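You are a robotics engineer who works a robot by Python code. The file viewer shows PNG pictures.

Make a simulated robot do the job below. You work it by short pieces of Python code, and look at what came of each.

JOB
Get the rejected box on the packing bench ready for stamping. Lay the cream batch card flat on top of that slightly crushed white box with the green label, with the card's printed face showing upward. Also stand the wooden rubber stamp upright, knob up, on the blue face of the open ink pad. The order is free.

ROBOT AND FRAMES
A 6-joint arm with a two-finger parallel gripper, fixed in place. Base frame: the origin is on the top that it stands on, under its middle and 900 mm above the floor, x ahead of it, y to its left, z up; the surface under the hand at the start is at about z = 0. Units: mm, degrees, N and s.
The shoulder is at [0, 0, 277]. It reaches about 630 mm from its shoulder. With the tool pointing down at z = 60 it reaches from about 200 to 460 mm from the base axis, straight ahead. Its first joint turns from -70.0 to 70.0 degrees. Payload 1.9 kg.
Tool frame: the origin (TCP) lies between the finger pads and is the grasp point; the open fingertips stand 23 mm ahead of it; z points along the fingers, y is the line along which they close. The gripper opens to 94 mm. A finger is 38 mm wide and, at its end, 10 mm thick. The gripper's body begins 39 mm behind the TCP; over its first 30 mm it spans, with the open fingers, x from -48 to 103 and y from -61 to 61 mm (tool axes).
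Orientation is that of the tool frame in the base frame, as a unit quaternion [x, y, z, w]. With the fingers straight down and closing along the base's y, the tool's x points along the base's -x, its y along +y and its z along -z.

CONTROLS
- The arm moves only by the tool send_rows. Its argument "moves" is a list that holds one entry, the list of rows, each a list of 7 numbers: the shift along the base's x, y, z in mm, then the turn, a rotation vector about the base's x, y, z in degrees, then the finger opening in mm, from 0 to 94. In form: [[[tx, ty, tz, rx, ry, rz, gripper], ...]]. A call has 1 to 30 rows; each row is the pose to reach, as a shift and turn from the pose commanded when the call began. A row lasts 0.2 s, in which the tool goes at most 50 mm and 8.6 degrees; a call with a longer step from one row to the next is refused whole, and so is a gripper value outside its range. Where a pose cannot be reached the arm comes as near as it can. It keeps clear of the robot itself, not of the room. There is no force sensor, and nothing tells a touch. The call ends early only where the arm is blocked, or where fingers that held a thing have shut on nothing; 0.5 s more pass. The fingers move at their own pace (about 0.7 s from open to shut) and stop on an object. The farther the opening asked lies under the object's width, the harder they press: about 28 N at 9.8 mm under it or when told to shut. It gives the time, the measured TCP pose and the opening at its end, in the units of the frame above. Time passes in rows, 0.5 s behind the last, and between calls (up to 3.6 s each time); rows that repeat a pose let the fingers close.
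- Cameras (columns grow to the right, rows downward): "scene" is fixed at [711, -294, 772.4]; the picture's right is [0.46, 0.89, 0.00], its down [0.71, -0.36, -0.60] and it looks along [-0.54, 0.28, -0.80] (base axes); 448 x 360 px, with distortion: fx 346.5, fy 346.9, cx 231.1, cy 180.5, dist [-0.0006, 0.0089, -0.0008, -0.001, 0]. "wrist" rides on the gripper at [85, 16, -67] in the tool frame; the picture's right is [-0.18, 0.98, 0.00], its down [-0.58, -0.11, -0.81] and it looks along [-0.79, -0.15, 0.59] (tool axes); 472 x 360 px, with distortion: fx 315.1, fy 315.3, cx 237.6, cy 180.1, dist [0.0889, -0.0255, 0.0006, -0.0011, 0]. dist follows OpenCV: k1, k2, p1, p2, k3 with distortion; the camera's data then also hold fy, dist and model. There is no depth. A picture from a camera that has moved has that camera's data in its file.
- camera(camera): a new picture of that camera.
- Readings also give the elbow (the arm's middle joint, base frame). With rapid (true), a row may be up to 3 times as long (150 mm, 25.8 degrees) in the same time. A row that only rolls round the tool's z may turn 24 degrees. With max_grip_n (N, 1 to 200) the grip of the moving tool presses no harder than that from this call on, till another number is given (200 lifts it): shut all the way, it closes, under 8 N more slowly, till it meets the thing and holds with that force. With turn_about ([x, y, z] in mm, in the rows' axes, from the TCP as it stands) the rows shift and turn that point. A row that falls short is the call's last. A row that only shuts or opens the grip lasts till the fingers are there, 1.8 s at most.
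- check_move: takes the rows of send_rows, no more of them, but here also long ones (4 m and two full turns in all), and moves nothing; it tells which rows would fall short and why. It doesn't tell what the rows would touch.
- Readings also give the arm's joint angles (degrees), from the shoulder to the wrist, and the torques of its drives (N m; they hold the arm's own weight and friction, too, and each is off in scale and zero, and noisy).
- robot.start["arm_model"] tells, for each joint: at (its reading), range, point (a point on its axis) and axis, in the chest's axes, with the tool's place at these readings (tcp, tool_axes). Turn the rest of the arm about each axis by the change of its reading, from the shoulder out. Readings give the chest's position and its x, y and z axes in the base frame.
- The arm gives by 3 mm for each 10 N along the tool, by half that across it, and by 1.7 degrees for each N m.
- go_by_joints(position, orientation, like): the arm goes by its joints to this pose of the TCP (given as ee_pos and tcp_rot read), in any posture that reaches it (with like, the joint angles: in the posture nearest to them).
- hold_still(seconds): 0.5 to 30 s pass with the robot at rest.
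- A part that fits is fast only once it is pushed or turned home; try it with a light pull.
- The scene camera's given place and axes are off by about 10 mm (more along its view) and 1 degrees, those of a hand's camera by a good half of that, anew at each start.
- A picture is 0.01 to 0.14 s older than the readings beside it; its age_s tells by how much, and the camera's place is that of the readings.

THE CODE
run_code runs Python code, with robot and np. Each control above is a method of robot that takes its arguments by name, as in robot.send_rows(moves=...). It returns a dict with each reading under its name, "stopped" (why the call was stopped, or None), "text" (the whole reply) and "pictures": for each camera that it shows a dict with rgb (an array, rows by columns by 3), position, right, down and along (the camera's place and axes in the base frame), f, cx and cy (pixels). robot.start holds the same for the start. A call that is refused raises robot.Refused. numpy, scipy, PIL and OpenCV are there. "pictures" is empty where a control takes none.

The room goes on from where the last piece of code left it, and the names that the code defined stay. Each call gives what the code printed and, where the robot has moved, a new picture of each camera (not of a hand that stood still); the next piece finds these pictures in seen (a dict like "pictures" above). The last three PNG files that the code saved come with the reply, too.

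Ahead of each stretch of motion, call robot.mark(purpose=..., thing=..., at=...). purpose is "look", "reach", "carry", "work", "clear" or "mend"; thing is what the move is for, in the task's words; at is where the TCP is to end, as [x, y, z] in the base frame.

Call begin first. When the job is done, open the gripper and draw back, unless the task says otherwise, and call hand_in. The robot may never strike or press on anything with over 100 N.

Request:
begin()

```text
The code runs in /workdir/runs/start0.
time: 0.0
ee_pos: [285.3, -82.5, 304.4]
tcp_rot: [0.001, 1.0, -0.001, 0.001]
width: 93.8
joint angles: [16.1, 16.8, 0.0, 92.8, -24.1, 83.4, -40.0]
joint torques: [-0.23, -5.16, -0.49, -2.61, 0.05, -0.02, -0.09]
elbow: [94.1, -27.1, 516.6]
chest position: [0.2, 0.2, 277.4]
chest axes: [[1.0, 0.0, 0.0], [0.0, 1.0, 0.0], [0.0, 0.0, 1.0]]
at 0 s; pictures: scene, wrist
```

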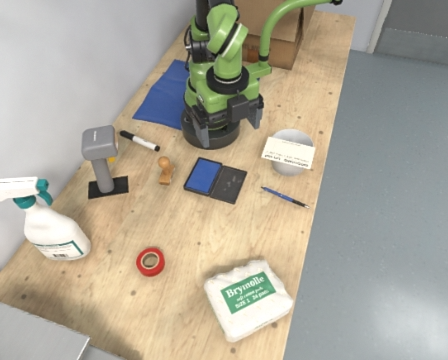

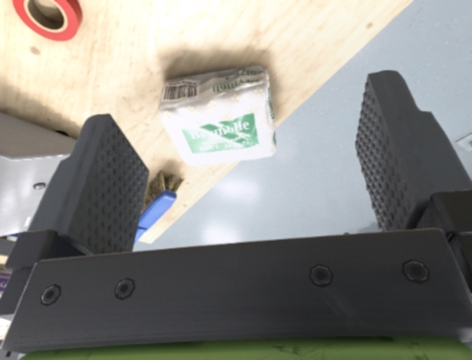

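```python
import cv2
from PIL import Image
s=robot.start
print({k:v for k,v in s.items() if k not in('pictures',)})
for n,p in s['pictures'].items():
    print(n,{k:v for k,v in p.items() if k!='rgb'})
sc=s['pictures']['scene']
def crop(p,x0,y0,x1,y1,k,name):
    im=Image.fromarray(np.asarray(p['rgb']).astype(np.uint8)).crop((x0,y0,x1,y1)).resize(((x1-x0)*k,(y1-y0)*k),Image.BICUBIC); im.save(name)
crop(sc,0,0,448,360,3,'a.png')
crop(sc,240,110,330,220,9,'b.png')
crop(sc,140,135,260,215,9,'c.png')
```

```text
{'stopped': None, 'text': 'time: 0.0\nee_pos: [285.3, -82.5, 304.4]\ntcp_rot: [0.001, 1.0, -0.001, 0.001]\nwidth: 93.8\njoint angles: [16.1, 16.8, 0.0, 92.8, -24.1, 83.4, -40.0]\njoint torques: [-0.23, -5.16, -0.49, -2.61, 0.05, -0.02, -0.09]\nelbow: [94.1, -27.1, 516.6]\nchest position: [0.2, 0.2, 277.4]\nchest axes: [[1.0, 0.0, 0.0], [0.0, 1.0, 0.0], [0.0, 0.0, 1.0]]', 'time': 0.0, 'ee_pos': [285.3, -82.5, 304.4], 'tcp_rot': [0.001, 1.0, -0.001, 0.001], 'width': 93.8, 'joint angles': [16.1, 16.8, 0.0, 92.8, -24.1, 83.4, -40.0], 'joint torques': [-0.23, -5.16, -0.49, -2.61, 0.05, -0.02, -0.09], 'elbow': [94.1, -27.1, 516.6], 'chest position': [0.2, 0.2, 277.4], 'chest axes': [[1.0, 0.0, 0.0], [0.0, 1.0, 0.0], [0.0, 0.0, 1.0]], 'arm_model': {'at': [16.07, 16.78, 0.0, 92.75, -24.12, 83.44, -40.0], 'range': [[-68.0, 68.0], [-84.0, 118.0], [0.0, 0.0], [2.0, 147.0], [-164.0, 164.0], [-164.0, 164.0], [-172.0, 172.0]], 'point': [[0.0, 0.0, -107.0], [0.0, 0.0, 0.0], [21.4, -6.2, 74.0], [93.8, -27.0, 239.6], [160.3, -46.2, 240.9], [285.0, -82.1, 194.9], [285.0, -82.2, 134.9]], 'axis': [[0.0, 0.0, -1.0], [0.2768, 0.9609, 0.0], [0.0, 0.0, 0.0], [0.2768, 0.9609, 0.0], [0.9056, -0.2609, -0.3343], [0.5581, 0.6617, -0.5007], [0.0012, -0.0017, -1.0]], 'slides': [False, False, False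, False, False, False, False], 'tcp': [285.2, -82.4, 27.9], 'tool_axes': [[-1.0, 0.0013, -0.0012], [0.0013, 1.0, -0.0017], [0.0012, -0.0017, -1.0]]}}
scene {'position': array([ 711. , -294. ,  772.4]), 'right': array([0.4553, 0.8903, 0.    ]), 'down': array([ 0.709 , -0.3625, -0.6049]), 'along': array([-0.5386,  0.2754, -0.7963]), 'f': 346.5, 'cx': 231.1, 'cy': 180.5, 'fy': 346.9, 'dist': array([-0.0006,  0.0089, -0.0008, -0.001 ,  0.    ]), 'model': 'radial', 'age_s': 0.025}
wrist {'position': array([199.7, -66. , 371.8]), 'right': array([ 0.1852,  0.9827, -0.0014]), 'down': array([ 0.58  , -0.1082,  0.8075]), 'along': array([ 0.7933, -0.1504, -0.5899]), 'f': 315.1, 'cx': 237.6, 'cy': 180.1, 'fy': 315.3, 'dist': array([ 0.0889, -0.0255,  0.0006, -0.0011,  0.    ]), 'model': 'radial', 'age_s': 0.041}
at 0 s; pictures: a.png, b.png, c.png
```

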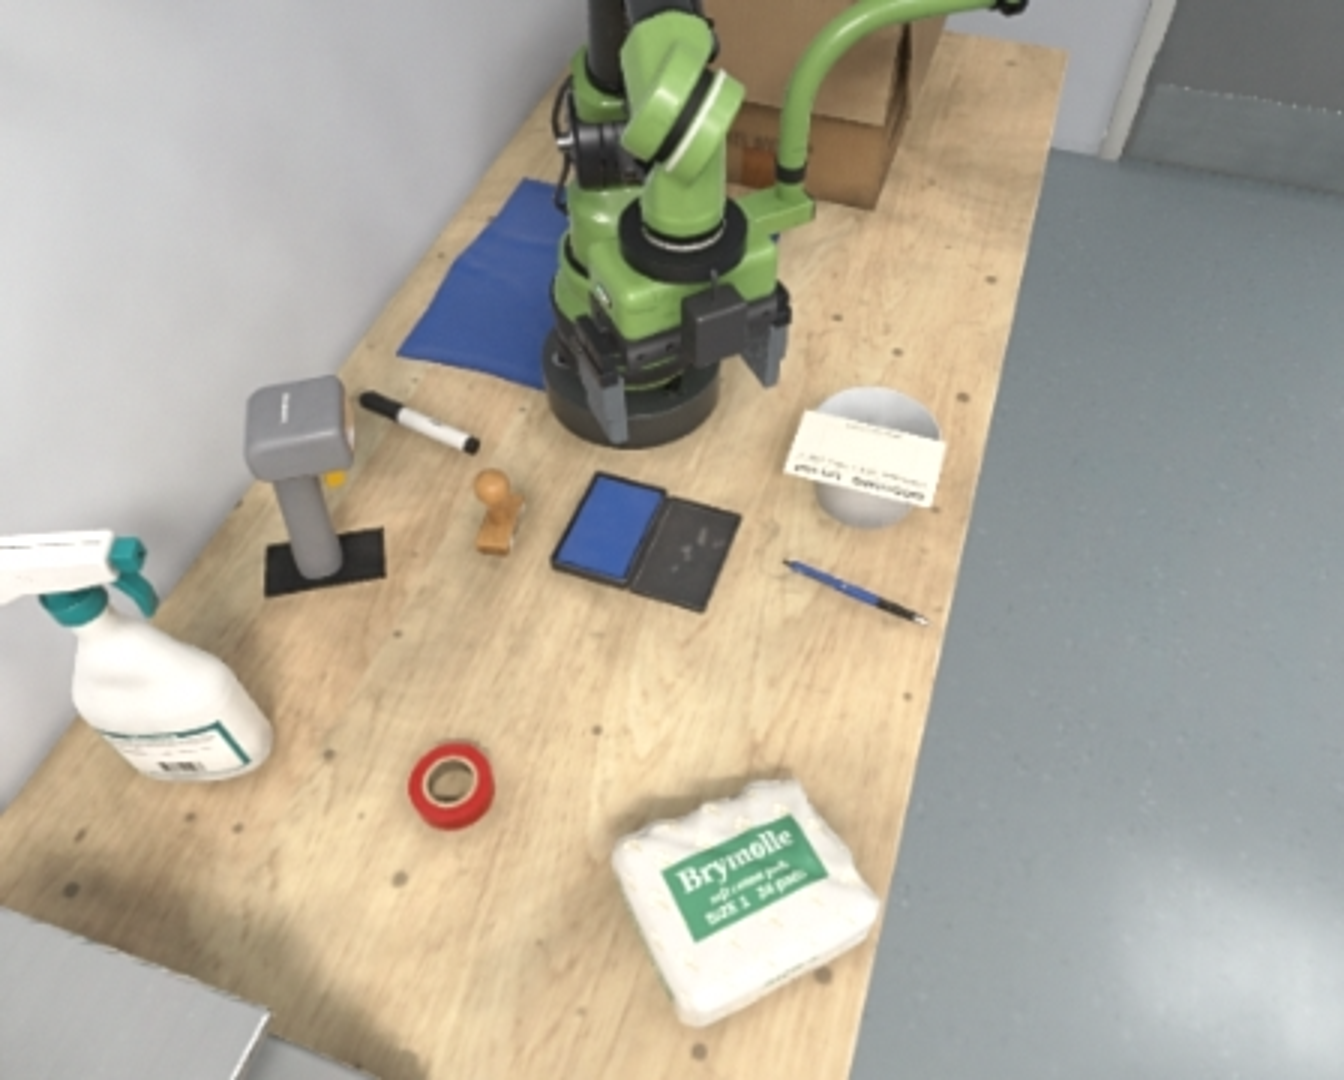

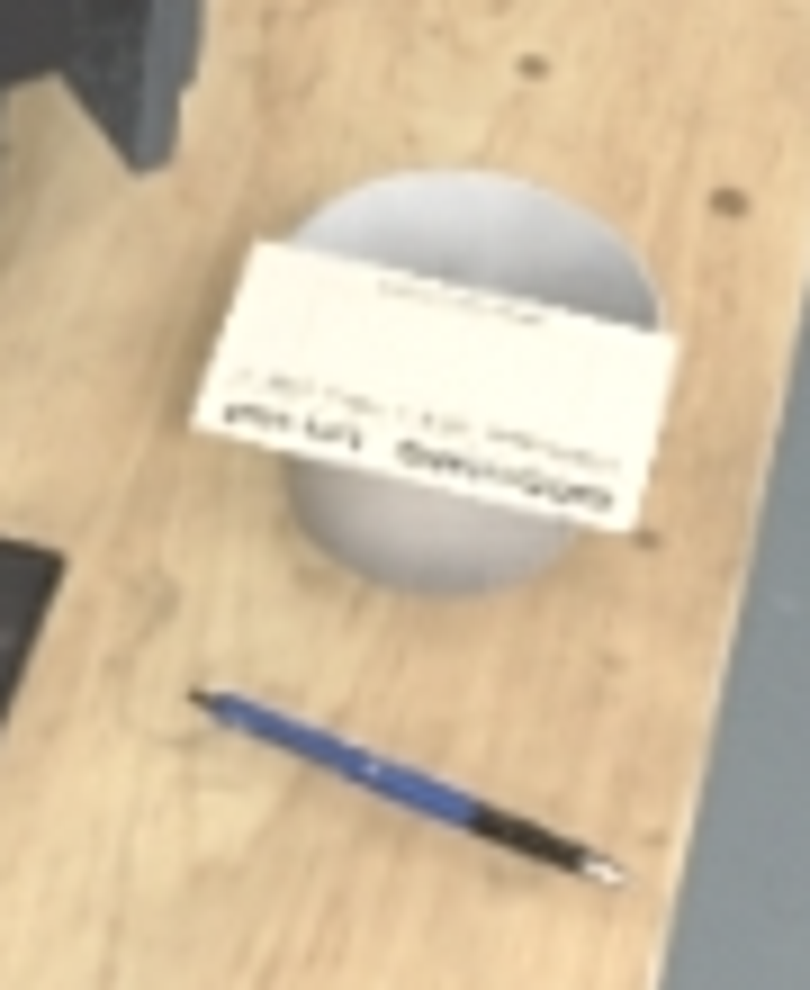

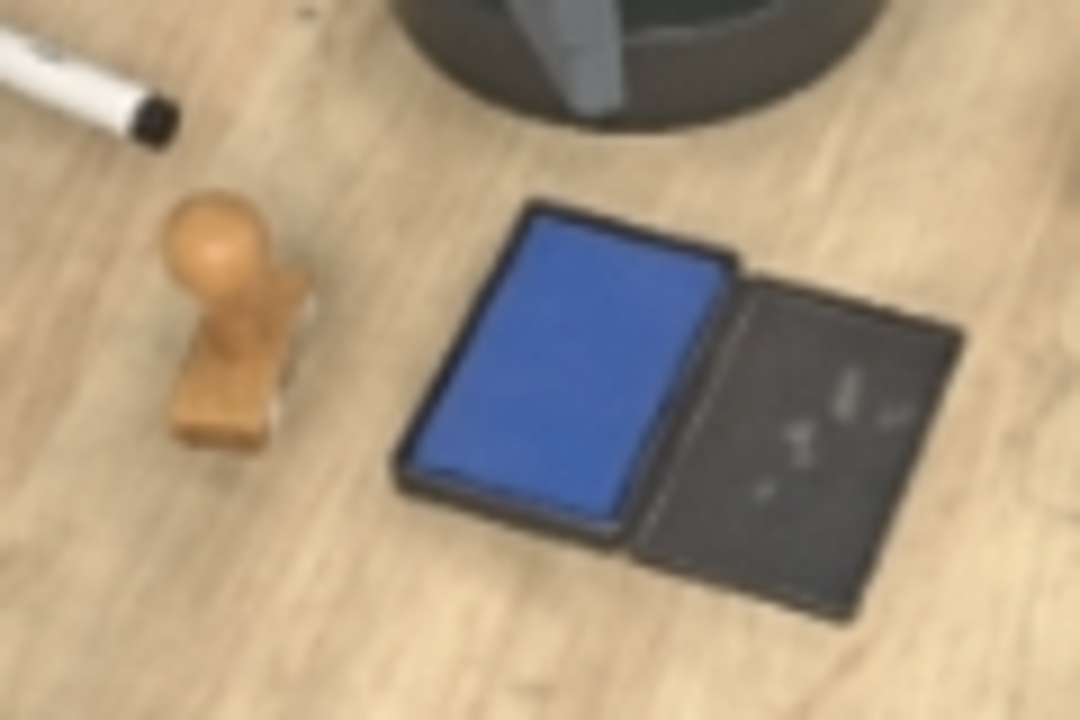

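```python
from scipy.spatial.transform import Rotation as R
def Kd(p): return np.array([[p['f'],0,p['cx']],[0,p['fy'],p['cy']],[0,0,1.]]),np.array(p['dist'],float)
def ray(p,u,v):
    K,d=Kd(p); x,y=cv2.undistortPoints(np.array([[[u,v]]],float),K,d)[0,0]
    r=np.array(p['right'])*x+np.array(p['down'])*y+np.array(p['along']); return r/np.linalg.norm(r)
def onz(p,u,v,z):
    r=ray(p,u,v);o=np.array(p['position']);return o+r*(z-o[2])/r[2]
def proj(p,P):
    P=np.atleast_2d(np.array(P,float))-np.array(p['position']);M=np.array([p['right'],p['down'],p['along']])
    K,d=Kd(p);return cv2.projectPoints((P@M.T).reshape(-1,1,3),np.zeros(3),np.zeros(3),K,d)[0].reshape(-1,2)
def tri(obs):
    A=np.zeros((3,3));b=np.zeros(3)
    for p,u,v in obs:
        r=ray(p,u,v);M=np.eye(3)-np.outer(r,r);A+=M;b+=M@np.array(p['position'])
    X=np.linalg.solve(A,b);return X,[np.round(proj(p,X)[0]-[u,v],1) for p,u,v in obs]
def z2p(x,y,x0,y0,k): return (x0+(x+.5)/k-.5,y0+(y+.5)/k-.5)
np.set_printoptions(precision=1,suppress=True)
cardpx=[z2p(*q,240,110,9) for q in [(257,240),(680,337),(634,532),(190,426)]]
for z in (60,80,100,120):
    c=np.array([onz(sc,*q,z) for q in cardpx]);print(z,c.tolist().__class__ and c.round(0).tolist(),[round(np.linalg.norm(c[i]-c[(i+1)%4])) for i in range(4)])
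print('cup bottom front',onz(sc,*z2p(440,597,240,110,9),0))
print('pad',[onz(sc,*z2p(*q,140,135,9),10) for q in [(540,213),(727,266),(612,522),(408,468)]])
print('stamp base',[onz(sc,*z2p(*q,140,135,9),0) for q in [(175,440),(265,452),(310,315)]])
for z in (50,60,70):print('knob',onz(sc,*z2p(216,243,140,135,9),z))
for z in (40,50,60):print('box',[onz(sc,*z2p(*q,0,0,3),z) for q in [(615,850),(795,780),(878,905),(688,1010)]])
w0=s['pictures']['wrist']
crop(w0,130,40,310,200,6,'a.png')
crop(sc,190,245,310,355,9,'b.png')
crop(sc,160,0,350,160,6,'c.png')
```

```text
60 [[136.0, 119.0, 60.0], [232.0, 214.0, 60.0], [289.0, 157.0, 60.0], [194.0, 61.0, 60.0]] [135, 82, 135, 82]
80 [[152.0, 107.0, 80.0], [245.0, 200.0, 80.0], [301.0, 144.0, 80.0], [209.0, 51.0, 80.0]] [131, 79, 131, 80]
100 [[168.0, 96.0, 100.0], [258.0, 186.0, 100.0], [313.0, 131.0, 100.0], [223.0, 41.0, 100.0]] [127, 77, 128, 78]
120 [[184.0, 84.0, 120.0], [272.0, 171.0, 120.0], [325.0, 119.0, 120.0], [238.0, 31.0, 120.0]] [124, 75, 124, 75]
cup bottom front [247.9 125.    0. ]
pad [array([ 81.4, -74.9,  10. ]), array([128.8, -31. ,  10. ]), array([ 202.7, -105.3,   10. ]), array([ 156.4, -151.9,   10. ])]
stamp base [array([ 106.5, -210. ,    0. ]), array([ 123.5, -186.9,   -0. ]), array([  79. , -154.7,   -0. ])]
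knob [  80.7 -178.8   50. ]
knob [  89.4 -180.4   60. ]
knob [  98.2 -182.    70. ]
box [array([ 437.8, -218.6,   40. ]), array([450.4, -75.4,  40. ]), array([557.7, -71.1,  40. ]), array([ 558.4, -220.5,   40. ])]
box [array([ 441.6, -219.6,   50. ]), array([453.9, -78.3,  50. ]), array([559.8, -74.1,  50. ]), array([ 560.5, -221.5,   50. ])]
box [array([ 445.3, -220.7,   60. ]), array([457.5, -81.3,  60. ]), array([561.9, -77.2,  60. ]), array([ 562.6, -222.5,   60. ])]
at 0 s; pictures: a.png, b.png, c.png
```

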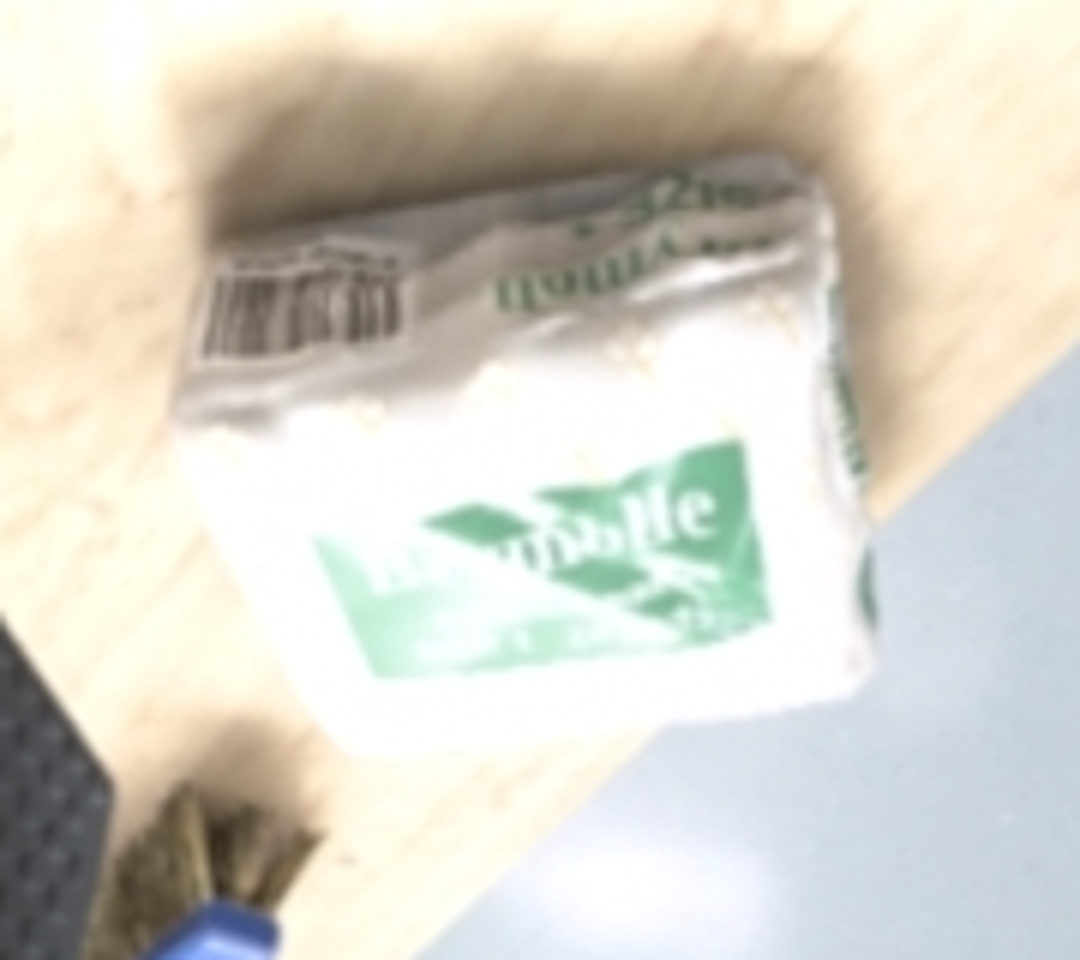

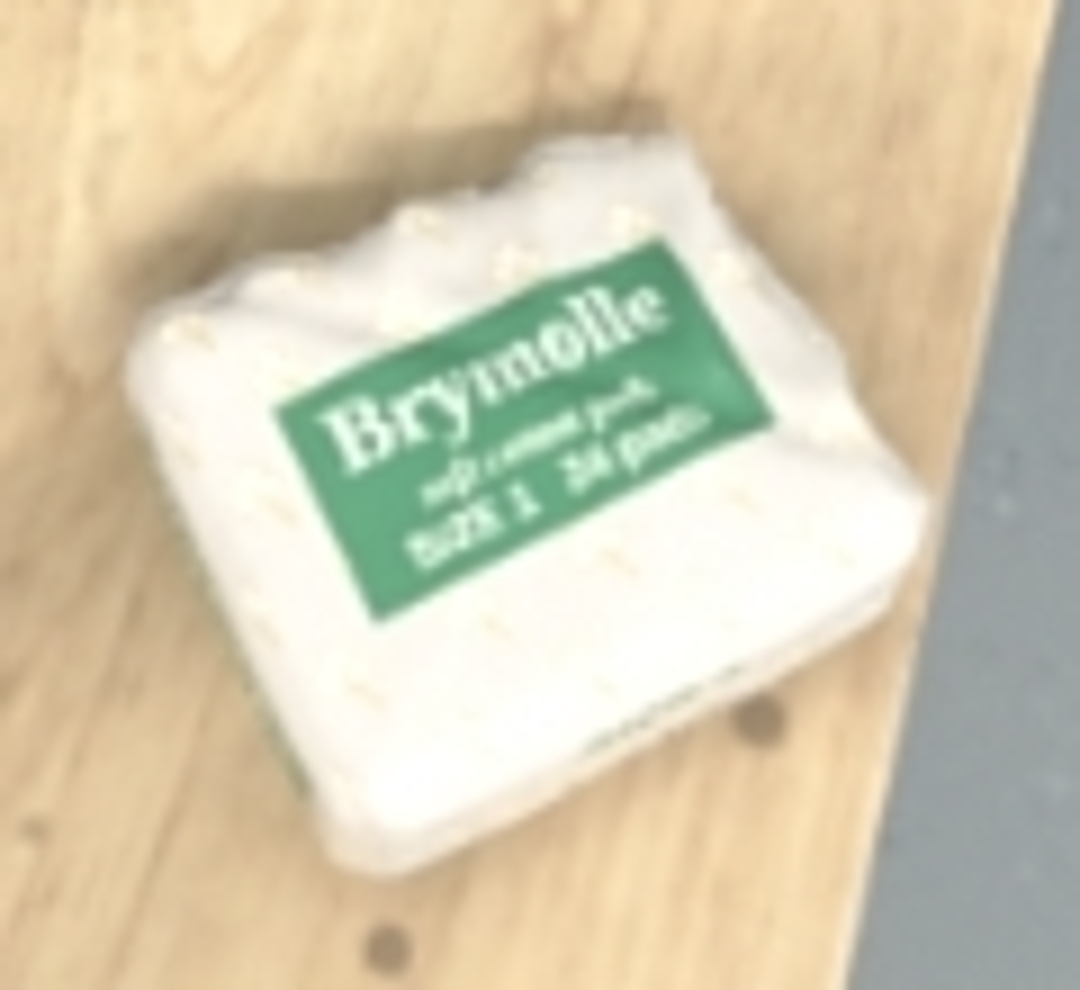

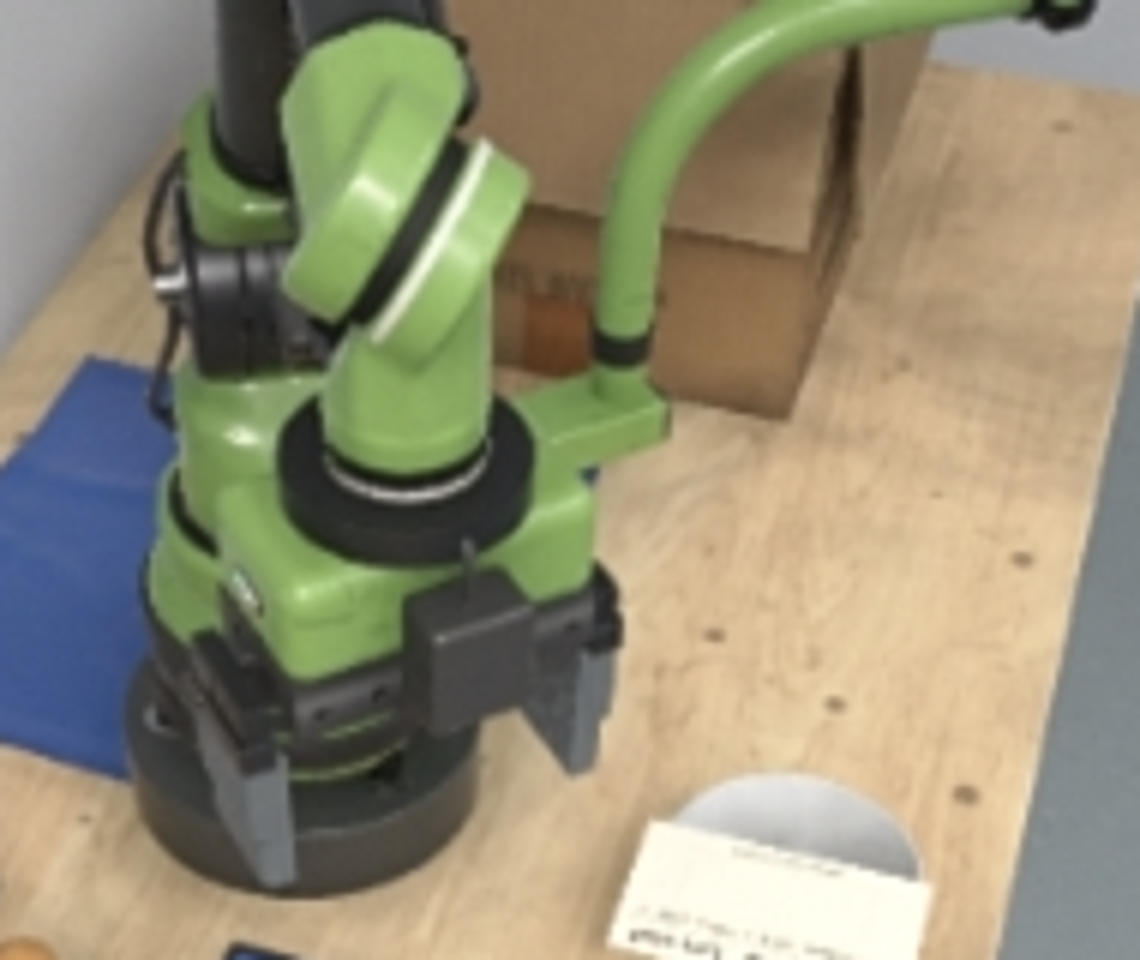

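```python
labS=[z2p(*q,190,245,9) for q in [(273,408),(660,236),(778,420),(378,625)]]
labW=[z2p(*q,130,40,6) for q in [(310,535),(743,438),(775,623),(378,680)]]
for a,b in zip(labS,labW): print(tri([(sc,*a),(w0,*b)]))
print('box near bottom',[onz(w0,*z2p(*q,130,40,6),0) for q in [(215,243),(780,152)]])
crop(w0,0,90,236,300,5,'a.png')
crop(w0,320,50,472,260,5,'b.png')
crop(w0,0,0,472,360,3,'c.png')
```

```text
(array([ 477.7, -197.4,   70.1]), [array([ 1.3, -0.1]), array([-2.1, -0.3])])
(array([477.7, -97.8,  59.7]), [array([-0.1,  0. ]), array([0.1, 0. ])])
(array([530.3, -97.9,  65.8]), [array([-0.2,  0. ]), array([0.2, 0.1])])
(array([ 530.3, -198. ,   67. ]), [array([ 1.1, -0.1]), array([-1.5, -0.2])])
box near bottom [array([ 451.1, -215.4,    0. ]), array([451.2, -84.3,   0. ])]
at 0 s; pictures: a.png, b.png, c.png
```

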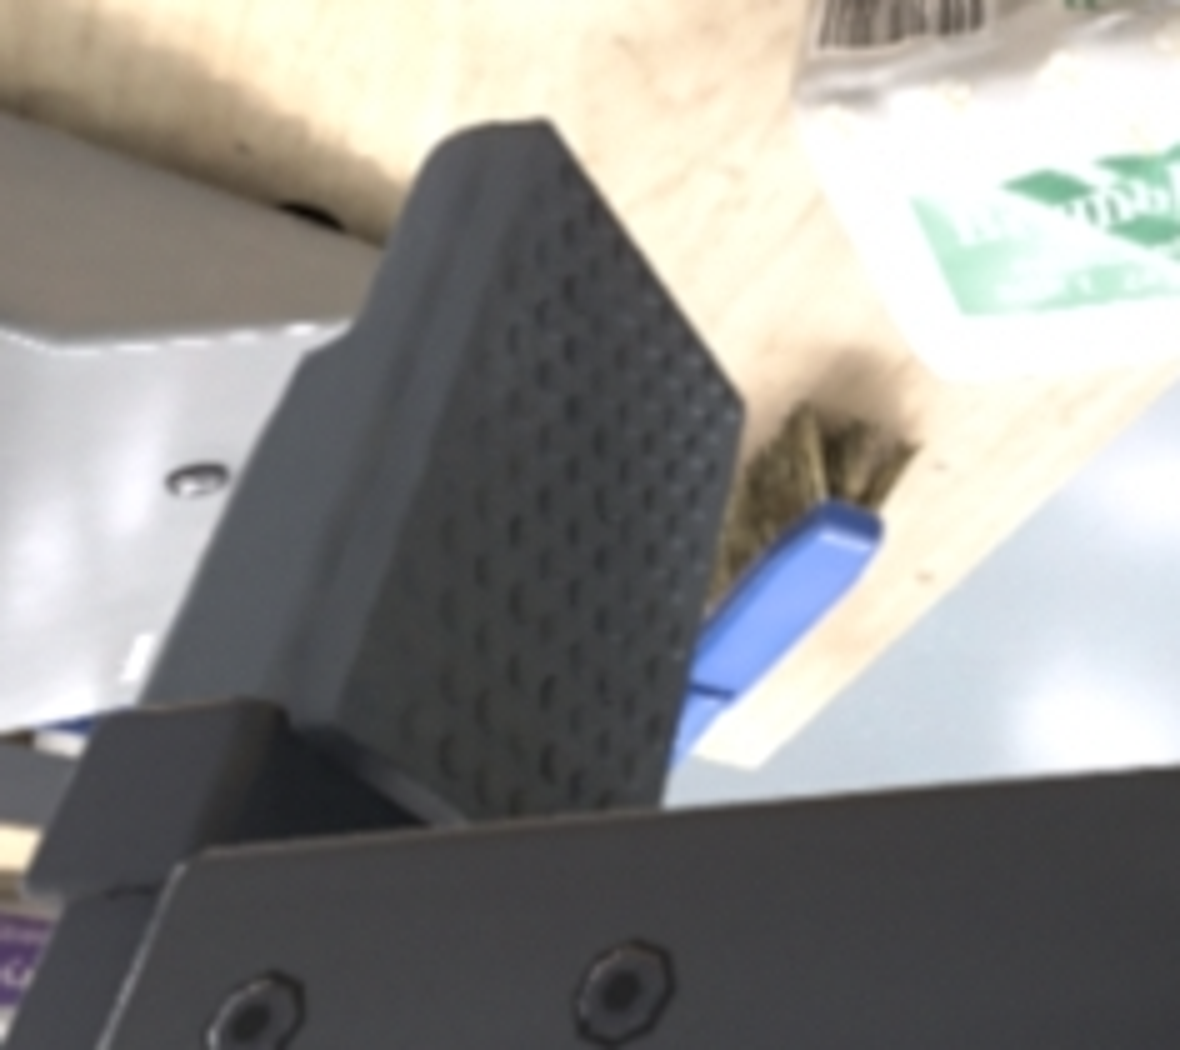

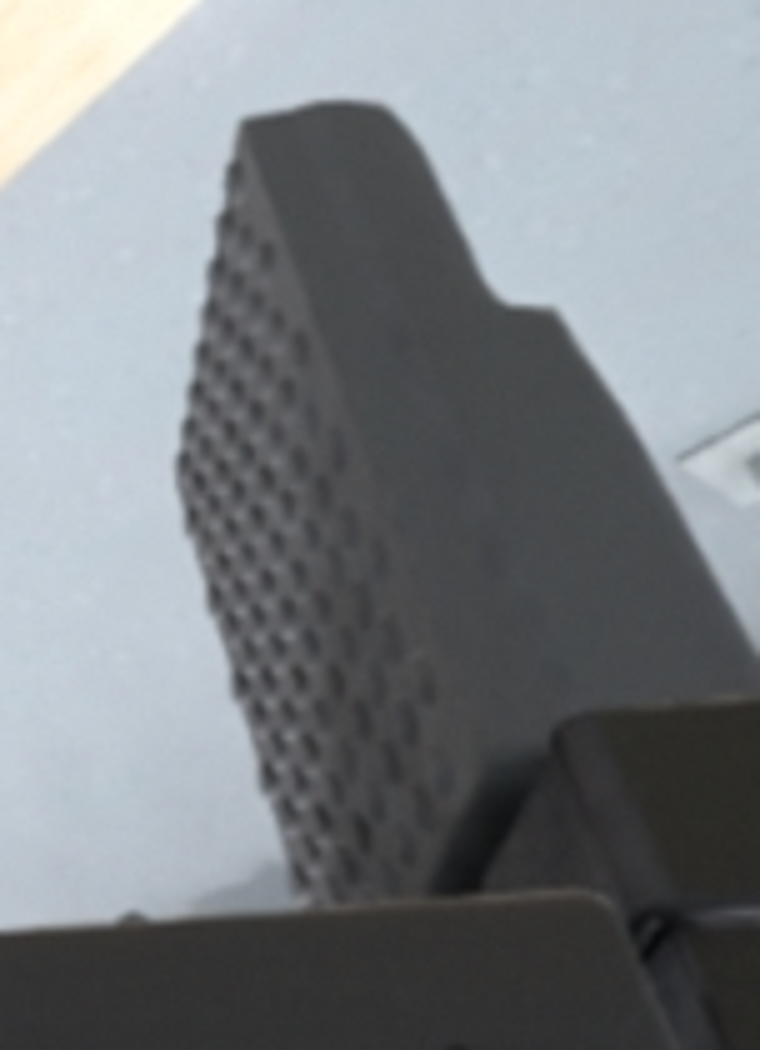

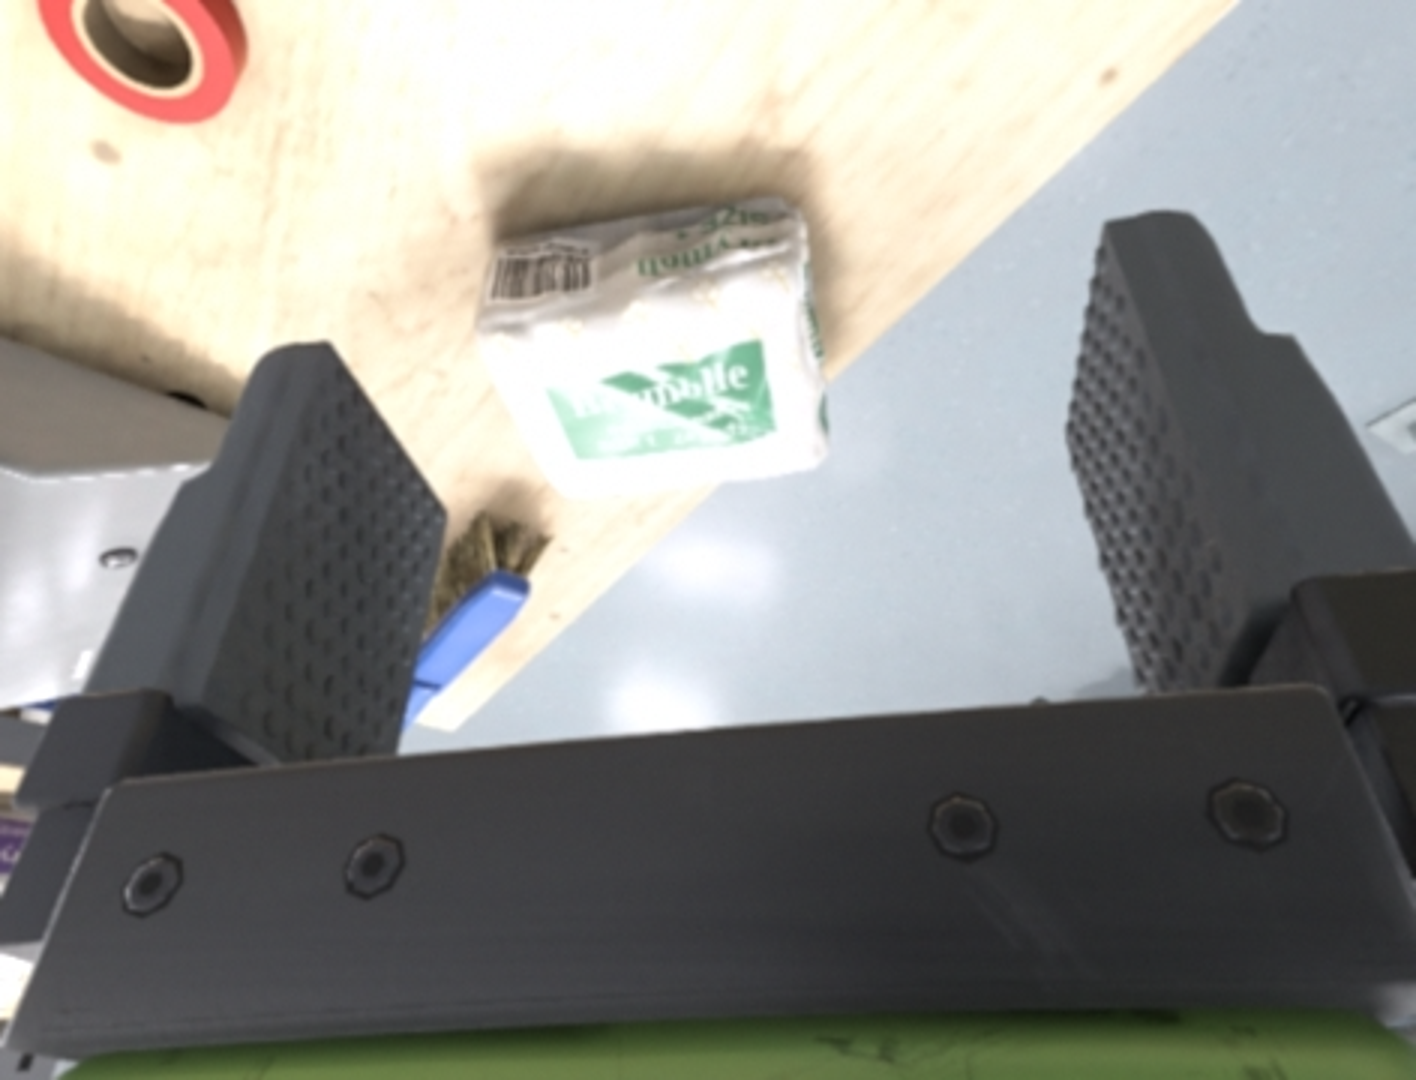

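```python
def Rt(psi,tilt=0,az=0):
    # tool +x toward azimuth psi, fingers down, then leaned so that fingers point toward azimuth az by tilt
    a=np.radians(psi);x=np.array([np.cos(a),np.sin(a),0]);z=np.array([0,0,-1.]);M=np.c_[x,np.cross(z,x),z]
    d=np.array([np.cos(np.radians(az)),np.sin(np.radians(az)),0]);ax=np.cross(z,d)
    return R.from_rotvec(ax*np.radians(tilt))*R.from_matrix(M)
cmdP=np.array(s['ee_pos']);cmdR=R.from_quat(s['tcp_rot'])
tips=np.array([[19,-47,23],[-19,-47,23],[19,47,23],[-19,47,23.]])
print('wrist pred',proj(w0,cmdP+cmdR.apply(tips)))
print('wrist obs',np.array([z2p(548,119,0,90,5),z2p(746,402,0,90,5),z2p(243,121,320,50,5),z2p(177,470,320,50,5)]))
print('scene pred',proj(sc,cmdP+cmdR.apply(tips)))
print('scene obs',np.array([z2p(296,882,160,0,6),z2p(515,705,160,0,6),z2p(570,774,160,0,6)]))
print('scanner base',[onz(sc,*z2p(*q,0,0,3),3) for q in [(265,545),(385,530),(385,575),(267,595)]])
for z in (150,170,190): print('scanner head',[onz(sc,*z2p(*q,0,0,3),z) for q in [(250,392),(338,376),(345,420),(248,440)]])
def chk(P,Q,w=94):
    row=list(np.array(P)-cmdP)+list(np.degrees((Q*cmdR.inv()).as_rotvec()))+[w]
    return robot.check_move(moves=[[[float(v) for v in row]]])['text']
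print(chk([90,-180,72],Rt(210,14,125)))
print(chk([142,-91,82],Rt(225,14,140)))
print(chk([255,128,125],Rt(225,35,225)))
for az,t,off in [(285,35,30),(295,35,30),(300,35,20),(305,35,20),(300,45,20),(310,35,20),(320,30,20),(340,20,20)]:
    d=np.array([np.cos(np.radians(az)),np.sin(np.radians(az)),0])
    P=np.array([503,-150,98])-off*d;Q=Rt(az,t,az)
    print(az,t,off,np.linalg.norm(P-Q.apply([0,0,167])-[0,0,277]).round(0),chk(P,Q))
```

```text
wrist pred [[ 98.6 103.7]
 [143.9 168.4]
 [372.1  60.6]
 [357.  142.4]]
wrist obs [[109.2 113.4]
 [148.8 170. ]
 [368.2  73.8]
 [355.  143.6]]
scene pred [[202.3 140.4]
 [210.6 153.5]
 [244.8 125.2]
 [254.  137.3]]
scene obs [[208.9 146.6]
 [245.4 117.1]
 [254.6 128.6]]
scanner base [array([  12.2, -383.4,    3. ]), array([  45.6, -279.3,    3. ]), array([  95.9, -294.6,    3. ]), array([  69.3, -394.9,    3. ])]
scanner head [array([ -22.1, -339.8,  150. ]), array([  -7.4, -268.6,  150. ]), array([  46.1, -277.5,  150. ]), array([  32.4, -353.6,  150. ])]
scanner head [array([   1.5, -338.3,  170. ]), array([  15.6, -269.4,  170. ]), array([  67.5, -278. ,  170. ]), array([  54.2, -351.7,  170. ])]
scanner head [array([  25. , -336.8,  190. ]), array([  38.7, -270.2,  190. ]), array([  88.9, -278.6,  190. ]), array([  76. , -349.8,  190. ])]
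every row is in reach
every row is in reach
every row is in reach
285 35 30 473.0 would fall short: row 1 (row 1: the arm is stretched; short by 22.0 mm and 8.0 degrees; no clear posture reaches the last pose from here; it does with the tool turned by [6.0, -24.0, 17.0] degrees about the base axes)
295 35 30 453.0 every row is in reach
300 35 20 450.0 every row is in reach
305 35 20 442.0 every row is in reach
300 45 20 439.0 every row is in reach
310 35 20 435.0 every row is in reach
320 30 20 433.0 every row is in reach
340 20 20 448.0 would fall short: row 1 (row 1: joint 6 at its end (1 is at the shoulder); short by 20.0 mm and 11.0 degrees; another posture of the arm reaches the last pose)
at 0 s; pictures: scene, wrist
```

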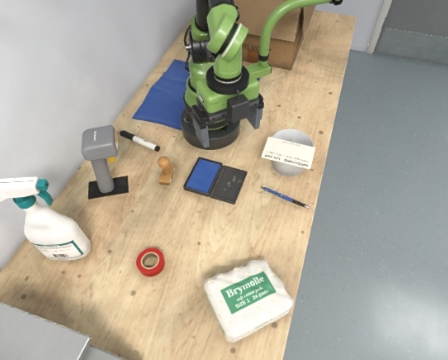

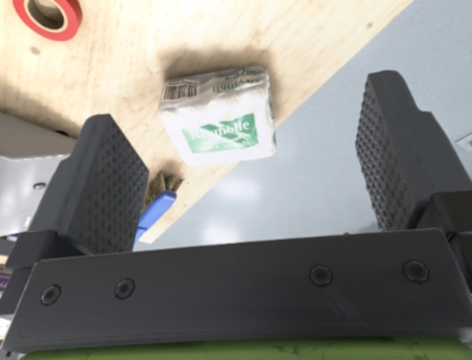

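```python
def avg(cam,n=6):
    ps=[robot.camera(camera=cam)['pictures'][cam] for _ in range(n)]
    p=dict(ps[-1]);p['rgb']=np.mean([np.asarray(q['rgb'],float) for q in ps],0);return p
def blob(p,u,v,r=4):
    g=np.asarray(p['rgb'],float).mean(2)
    for _ in range(3):
        iu,iv=int(round(u)),int(round(v));w=g[iv-r:iv+r+1,iu-r:iu+r+1];bg=np.median(np.r_[w[0],w[-1],w[:,0],w[:,-1]]);d=bg-w;d=np.clip(d-.4*d.max(),0,None)
        yy,xx=np.mgrid[-r:r+1,-r:r+1];u=iu+(d*xx).sum()/d.sum();v=iv+(d*yy).sum()/d.sum()
    return (round(u,2),round(v,2))
sc=seen['scene']
crop(sc,175,100,270,155,12,'a.png')
crop(sc,70,115,180,205,9,'b.png')
knS={k:blob(sc,*z2p(*q,0,0,3)) for k,q in dict(k1=(400,879),k2=(908,696),k3=(597,731),k4=(397,634),k5=(329,754),k6=(962,397),k7=(898,352),k8=(837,317),k9=(991,279),k10=(823,975),k11=(698,1051),k12=(237,828),k13=(190,818)).items()}
for k,q in knS.items():print(k,q,onz(sc,*q,0))
knW0={k:blob(w0,*z2p(*q,0,0,3),6) for k,q in dict(k1=(106,152),k2=(1108,74)).items()}
for k,q in knW0.items():print(k,q,onz(w0,*q,0))
```

```text
k1 (np.float64(132.91), np.float64(292.45)) [ 369.3 -367.     0. ]
k2 (np.float64(302.07), np.float64(231.63)) [413.9  58.8   0. ]
k3 (np.float64(198.51), np.float64(243.01)) [ 324.  -186.2    0. ]
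k4 (np.float64(132.0), np.float64(210.86)) [ 159.3 -303.8    0. ]
k5 (np.float64(109.15), np.float64(251.04)) [ 245.1 -387.6    0. ]
k6 (np.float64(320.46), np.float64(131.99)) [146.4 309.2   0. ]
k7 (np.float64(298.72), np.float64(116.9)) [ 57.8 287.1   0. ]
k8 (np.float64(278.71), np.float64(105.49)) [-19.3 258.6   0. ]
k9 (np.float64(329.93), np.float64(92.71)) [  5.  451.9   0. ]
k10 (np.float64(273.84), np.float64(324.42)) [ 572.5 -120.8    0. ]
k11 (np.float64(232.62), np.float64(350.0)) [ 576.8 -221.7    0. ]
k12 (np.float64(78.91), np.float64(275.68)) [ 274.5 -466.2    0. ]
k13 (np.float64(62.97), np.float64(271.98)) [ 248.6 -497.2    0. ]
k1 (np.float64(34.65), np.float64(50.21)) [ 383.5 -358.5    0. ]
k2 (np.float64(369.21), np.float64(24.83)) [424.6  48.3   0. ]
at 0 s; pictures: a.png, b.png
```

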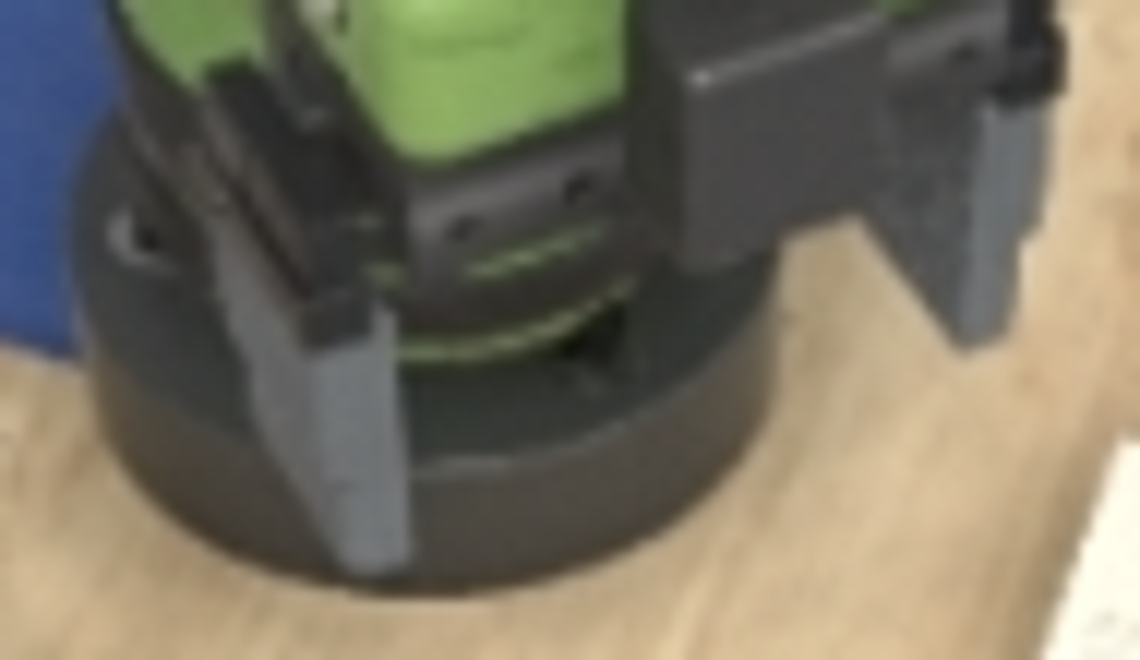

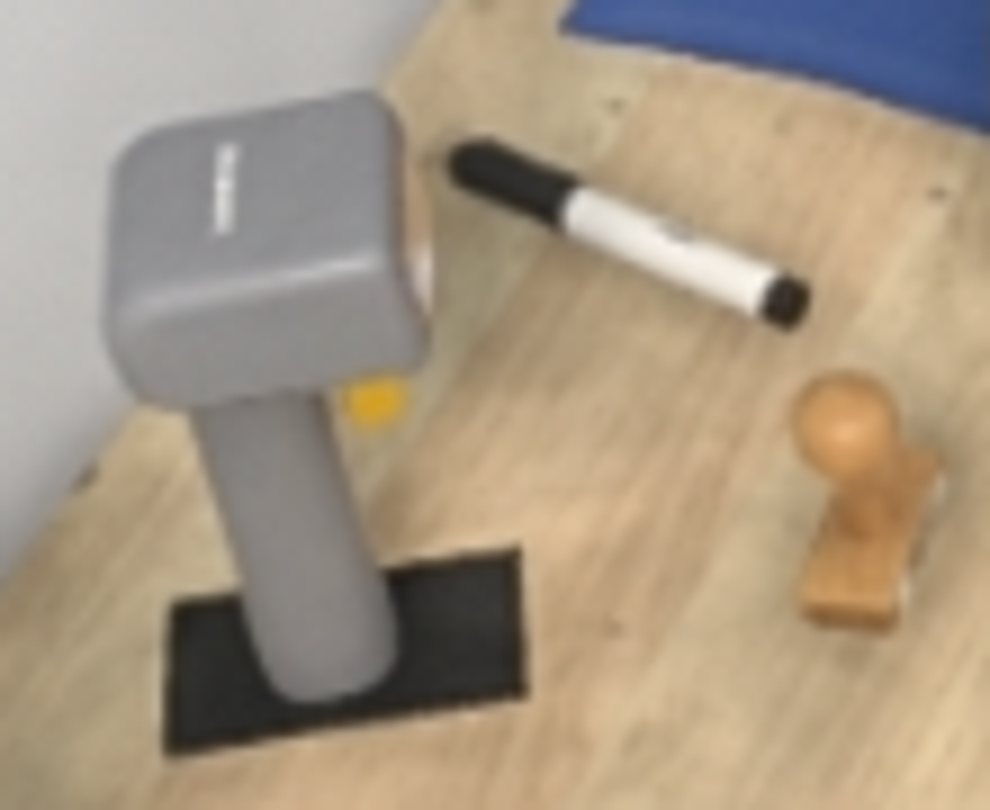

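```python
from scipy.optimize import least_squares
# nominal wrist mount
T0=R.from_quat(s['tcp_rot']);P0=np.array(s['ee_pos'])
def camR(p): return R.from_matrix(np.array([p['right'],p['down'],p['along']]).T)
mR=T0.inv()*camR(w0);mP=T0.inv().apply(w0['position']-P0);print(mP)
def adj(p,d):
    Rc=camR(p);q=dict(p);q['position']=np.array(p['position'])+Rc.apply(d[:3]);M=(Rc*R.from_rotvec(np.radians(d[3:6]))).as_matrix()
    q['right'],q['down'],q['along']=M.T;return q
def toolpose(p):
    T=camR(p)*mR.inv();return np.array(p['position'])-T.apply(mP),T
views={'S':sc,'W0':w0}
pts={} # name: dict(z=fixed or None, obs={view:(u,v)}, sig)
for k in knS: pts[k]=dict(z=0,obs={'S':knS[k]},sig=.4)
for k in knW0: pts[k]['obs']['W0']=knW0[k]
for i in range(4): pts['lab%d'%i]=dict(z=None,obs={'S':labS[i],'W0':labW[i]},sig=.6)
tipobs=[('W0','W0',i,q) for i,q in enumerate([z2p(548,119,0,90,5),z2p(746,402,0,90,5),z2p(243,121,320,50,5),z2p(180,470,320,50,5)])]
tipobs+=[('S','W0',1,z2p(412,562,175,100,12)),('S','W0',3,z2p(962,355,175,100,12))]
widths={'W0':93.8}
ring=[z2p(*q,175,100,12) for q in [(100,425),(150,500),(230,556),(300,585),(440,600),(560,580),(660,530),(730,468),(772,400)]]
extra=[]
def BA(verbose=True):
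    names=[k for k in pts if len(pts[k]['obs'])>1]
    x0=[0]*12+[85,19,23,0]
    for k in names:
        x0+=list(tri([(views[v],*q) for v,q in pts[k]['obs'].items()])[0]) if pts[k]['z'] is None else list(onz(views[list(pts[k]['obs'])[0]],*list(pts[k]['obs'].values())[0],0))
    wn=[v for v in views if v[0]=='W'];n0=len(x0);x0+=[0]*(6*len(wn))
    def cams(x):
        V={v:adj(p,x[:6] if v[0]=='S' else x[6:12]) for v,p in views.items()}
        V2=dict(V)
        for i,v in enumerate(wn):V2[v]=adj(V[v],x[n0+6*i:n0+6*i+6])
        return V,V2
    def f(x,show=False):
        V0,V=cams(x);r=list(x[:6]/np.array([7,7,12,.8,.8,.8]))+list(x[6:12]/np.array([4,4,6,.5,.5,.5]))+[(x[13]-19)/1,(x[14]-23)/.7,x[15]/.7]
        r+=list(x[n0:]/np.tile([.4,.4,.4,.12,.12,.12],len(wn)))
        for i,k in enumerate(names):
            X=x[16+3*i:19+3*i]
            if pts[k]['z'] is not None:r.append((X[2]-pts[k]['z'])/.5)
            es=[proj(V[v],X)[0]-q for v,q in pts[k]['obs'].items()]
            for e in es:r+=list(e/pts[k]['sig'])
            if show:print(k,X,{v:e.round(1).tolist() for v,e in zip(pts[k]['obs'],es)})
        for v,wv,i,q in tipobs:
            P,T=toolpose(views[wv]);t=np.sign(tips[i])*[x[13],widths[wv]/2+x[15],x[14]];e=proj(V0[v],P+T.apply(t))[0]-q;r+=list(e/.8)
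            if show:print('tip',v,wv,i,e)
        for q in ring:r.append((np.linalg.norm(onz(V['S'],*q,0)[:2])-x[12])/1.5)
        return np.array(r)
    o=least_squares(f,np.array(x0,float),loss='soft_l1',f_scale=2)
    f(o.x,verbose);print('cost',o.cost,'scene',o.x[:6].round(2).tolist(),'wrist',o.x[6:12].round(2).tolist(),o.x[12:16])
    return cams(o.x)[1],{k:o.x[16+3*i:19+3*i] for i,k in enumerate(names)},o.x
V,X,xx=BA()
S=V['S']
for z in (80,100,120):
    c=np.array([onz(S,*q,z) for q in cardpx]);print(z,c.round(0).tolist(),[round(np.linalg.norm(c[i]-c[(i+1)%4])) for i in range(4)])
padpx=[z2p(*q,140,135,9) for q in [(540,213),(727,266),(612,522),(408,468)]]
print('pad',[onz(S,*q,12) for q in padpx])
print('stamp base',[onz(S,*z2p(*q,140,135,9),0) for q in [(175,440),(265,452),(310,315)]])
for z in (50,60,70):print('knob',onz(S,*z2p(216,243,140,135,9),z))
print('scanner base',[onz(S,*z2p(*q,0,0,3),3) for q in [(265,545),(385,530),(385,575),(267,595)]])
for z in (150,170,190): print('scanner head',[onz(S,*z2p(*q,0,0,3),z) for q in [(250,392),(338,376),(345,420),(248,440)]])
```

```text
[ 85.5  16.2 -67.6]
k1 [ 378.4 -362.3   -0. ] {'S': [0.1, 0.0], 'W0': [-0.1, 0.0]}
k2 [421.4  48.5   0. ] {'S': [-0.1, 0.1], 'W0': [0.1, 0.0]}
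lab0 [ 480.2 -199.6   65.3] {'S': [0.1, -0.0], 'W0': [-0.1, -0.0]}
lab1 [ 480.8 -100.1   53.1] {'S': [-0.0, 0.0], 'W0': [0.0, 0.0]}
lab2 [ 532.4 -100.3   61.7] {'S': [0.0, -0.0], 'W0': [-0.0, -0.0]}
lab3 [ 532.  -200.1   64.2] {'S': [0.0, -0.0], 'W0': [-0.0, -0.0]}
tip W0 W0 0 [0.4 0. ]
tip W0 W0 1 [-0.3 -0.2]
tip W0 W0 2 [-0.2 -0.4]
tip W0 W0 3 [0.1 0.7]
tip S W0 1 [-0.  -0.3]
tip S W0 3 [-0.1  0.1]
cost 5.543780780977661 scene [1.25, 3.03, 24.32, -0.71, -0.05, -0.1] wrist [-0.64, -1.08, -6.79, -0.08, -0.22, 0.11] [87.3 17.9 22.9  0.7]
80 [[172.0, 93.0, 80.0], [260.0, 182.0, 80.0], [314.0, 129.0, 80.0], [226.0, 39.0, 80.0]] [126, 75, 126, 76]
100 [[188.0, 81.0, 100.0], [274.0, 168.0, 100.0], [325.0, 116.0, 100.0], [240.0, 29.0, 100.0]] [122, 73, 122, 73]
120 [[204.0, 70.0, 120.0], [287.0, 154.0, 120.0], [337.0, 104.0, 120.0], [254.0, 20.0, 120.0]] [118, 71, 119, 71]
pad [array([104.4, -82.2,  12. ]), array([149.7, -39.8,  12. ]), array([ 219.9, -110.7,   12. ]), array([ 175.7, -155.7,   12. ])]
stamp base [array([ 126.3, -211.4,    0. ]), array([ 142.6, -189.1,    0. ]), array([ 100.2, -158.3,    0. ])]
knob [ 102.8 -181.5   50. ]
knob [ 111.3 -183.    60. ]
knob [ 119.8 -184.5   70. ]
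scanner base [array([  36. , -378.7,    3. ]), array([  68.1, -278.3,    3. ]), array([ 116. , -292.9,    3. ]), array([  90.4, -389.7,    3. ])]
scanner head [array([   8.2, -335.5,  150. ]), array([  22.2, -267.5,  150. ]), array([  72.7, -275.9,  150. ]), array([  59.5, -348.7,  150. ])]
scanner head [array([  31.2, -333.9,  170. ]), array([  44.8, -268.2,  170. ]), array([  93.6, -276.3,  170. ]), array([  80.8, -346.6,  170. ])]
scanner head [array([  54.2, -332.3,  190. ]), array([  67.4, -268.9,  190. ]), array([ 114.5, -276.7,  190. ]), array([ 102.1, -344.6,  190. ])]
at 0 s; pictures: none, as the robot has not moved
```

```python
from scipy.interpolate import PchipInterpolator
cmdW=94.
def plan(wps,vmax=38,wmax=7,nmin=3):
    Y=[np.r_[0,0,0,0,0,0,cmdW]]+[np.r_[np.array(P)-cmdP,np.degrees((Q*cmdR.inv()).as_rotvec()),w] for P,Q,w in wps];Y=np.array(Y)
    d=np.diff(Y,axis=0);L=np.maximum(np.maximum(np.linalg.norm(d[:,:3],axis=1)/vmax,np.linalg.norm(d[:,3:6],axis=1)/wmax),.05);t=np.r_[0,np.cumsum(L)]
    F=PchipInterpolator(t/t[-1],Y)
    for n in range(nmin,80):
        v=np.minimum(1,np.minimum(np.arange(n)+.7,n-np.arange(n)-.5)/2.5);u=np.r_[0,np.cumsum(v)]/v.sum();r=F(u);dd=np.diff(r,axis=0)
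        if np.linalg.norm(dd[:,:3],axis=1).max()<=vmax*1.1 and np.linalg.norm(dd[:,3:6],axis=1).max()<=min(8.4,wmax*1.1):break
    return r[1:]
def send(rows,**kw):
    global cmdP,cmdR,cmdW,last
    rows=np.array(rows,float);rows[:,6]=rows[:,6].clip(0,94)
    c=robot.check_move(moves=[rows.tolist()])['text']
    if 'every row' not in c: print('NOT SENT',c);return
    last=robot.send_rows(moves=[rows.tolist()],**kw)
    cmdP=cmdP+rows[-1,:3];cmdR=R.from_rotvec(np.radians(rows[-1,3:6]))*cmdR;cmdW=rows[-1,6]
    print(len(rows),'rows; cmd',cmdP,'stopped',last['stopped']);print(last['text']);return last
knob=np.array([113,-184,62.]);Qs=Rt(198,13,198)
P=knob-Qs.apply([0,0,8+65])
robot.mark(purpose='reach',thing='wooden rubber stamp',at=(knob-Qs.apply([0,0,8])).tolist())
send(plan([(P,Qs,60)]))
w1=avg('wrist');s1=avg('scene')
crop(w1,0,0,472,360,3,'a.png');crop(s1,60,40,300,240,5,'b.png')
```

```text
9 rows; cmd [ 128.6 -178.9  133.1] stopped None
time: 2.4
ee_pos: [129.8, -180.3, 133.5]
tcp_rot: [-0.156, 0.981, -0.018, -0.11]
width: 61.1
joint angles: [45.5, 31.3, 0.0, 132.2, -35.6, 28.7, -44.3]
joint torques: [-0.07, -4.31, -0.45, -0.44, -0.1, 0.03, -0.04]
elbow: [108.1, -108.8, 484.1]
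joints allow a turn about the tool's z of: [210.0, -120.0]
chest position: [0.2, 0.2, 277.4]
chest axes: [[1.0, 0.0, 0.0], [0.0, 1.0, 0.0], [0.0, 0.0, 1.0]]
at 2 s; pictures: scene, wrist, a.png, b.png
```

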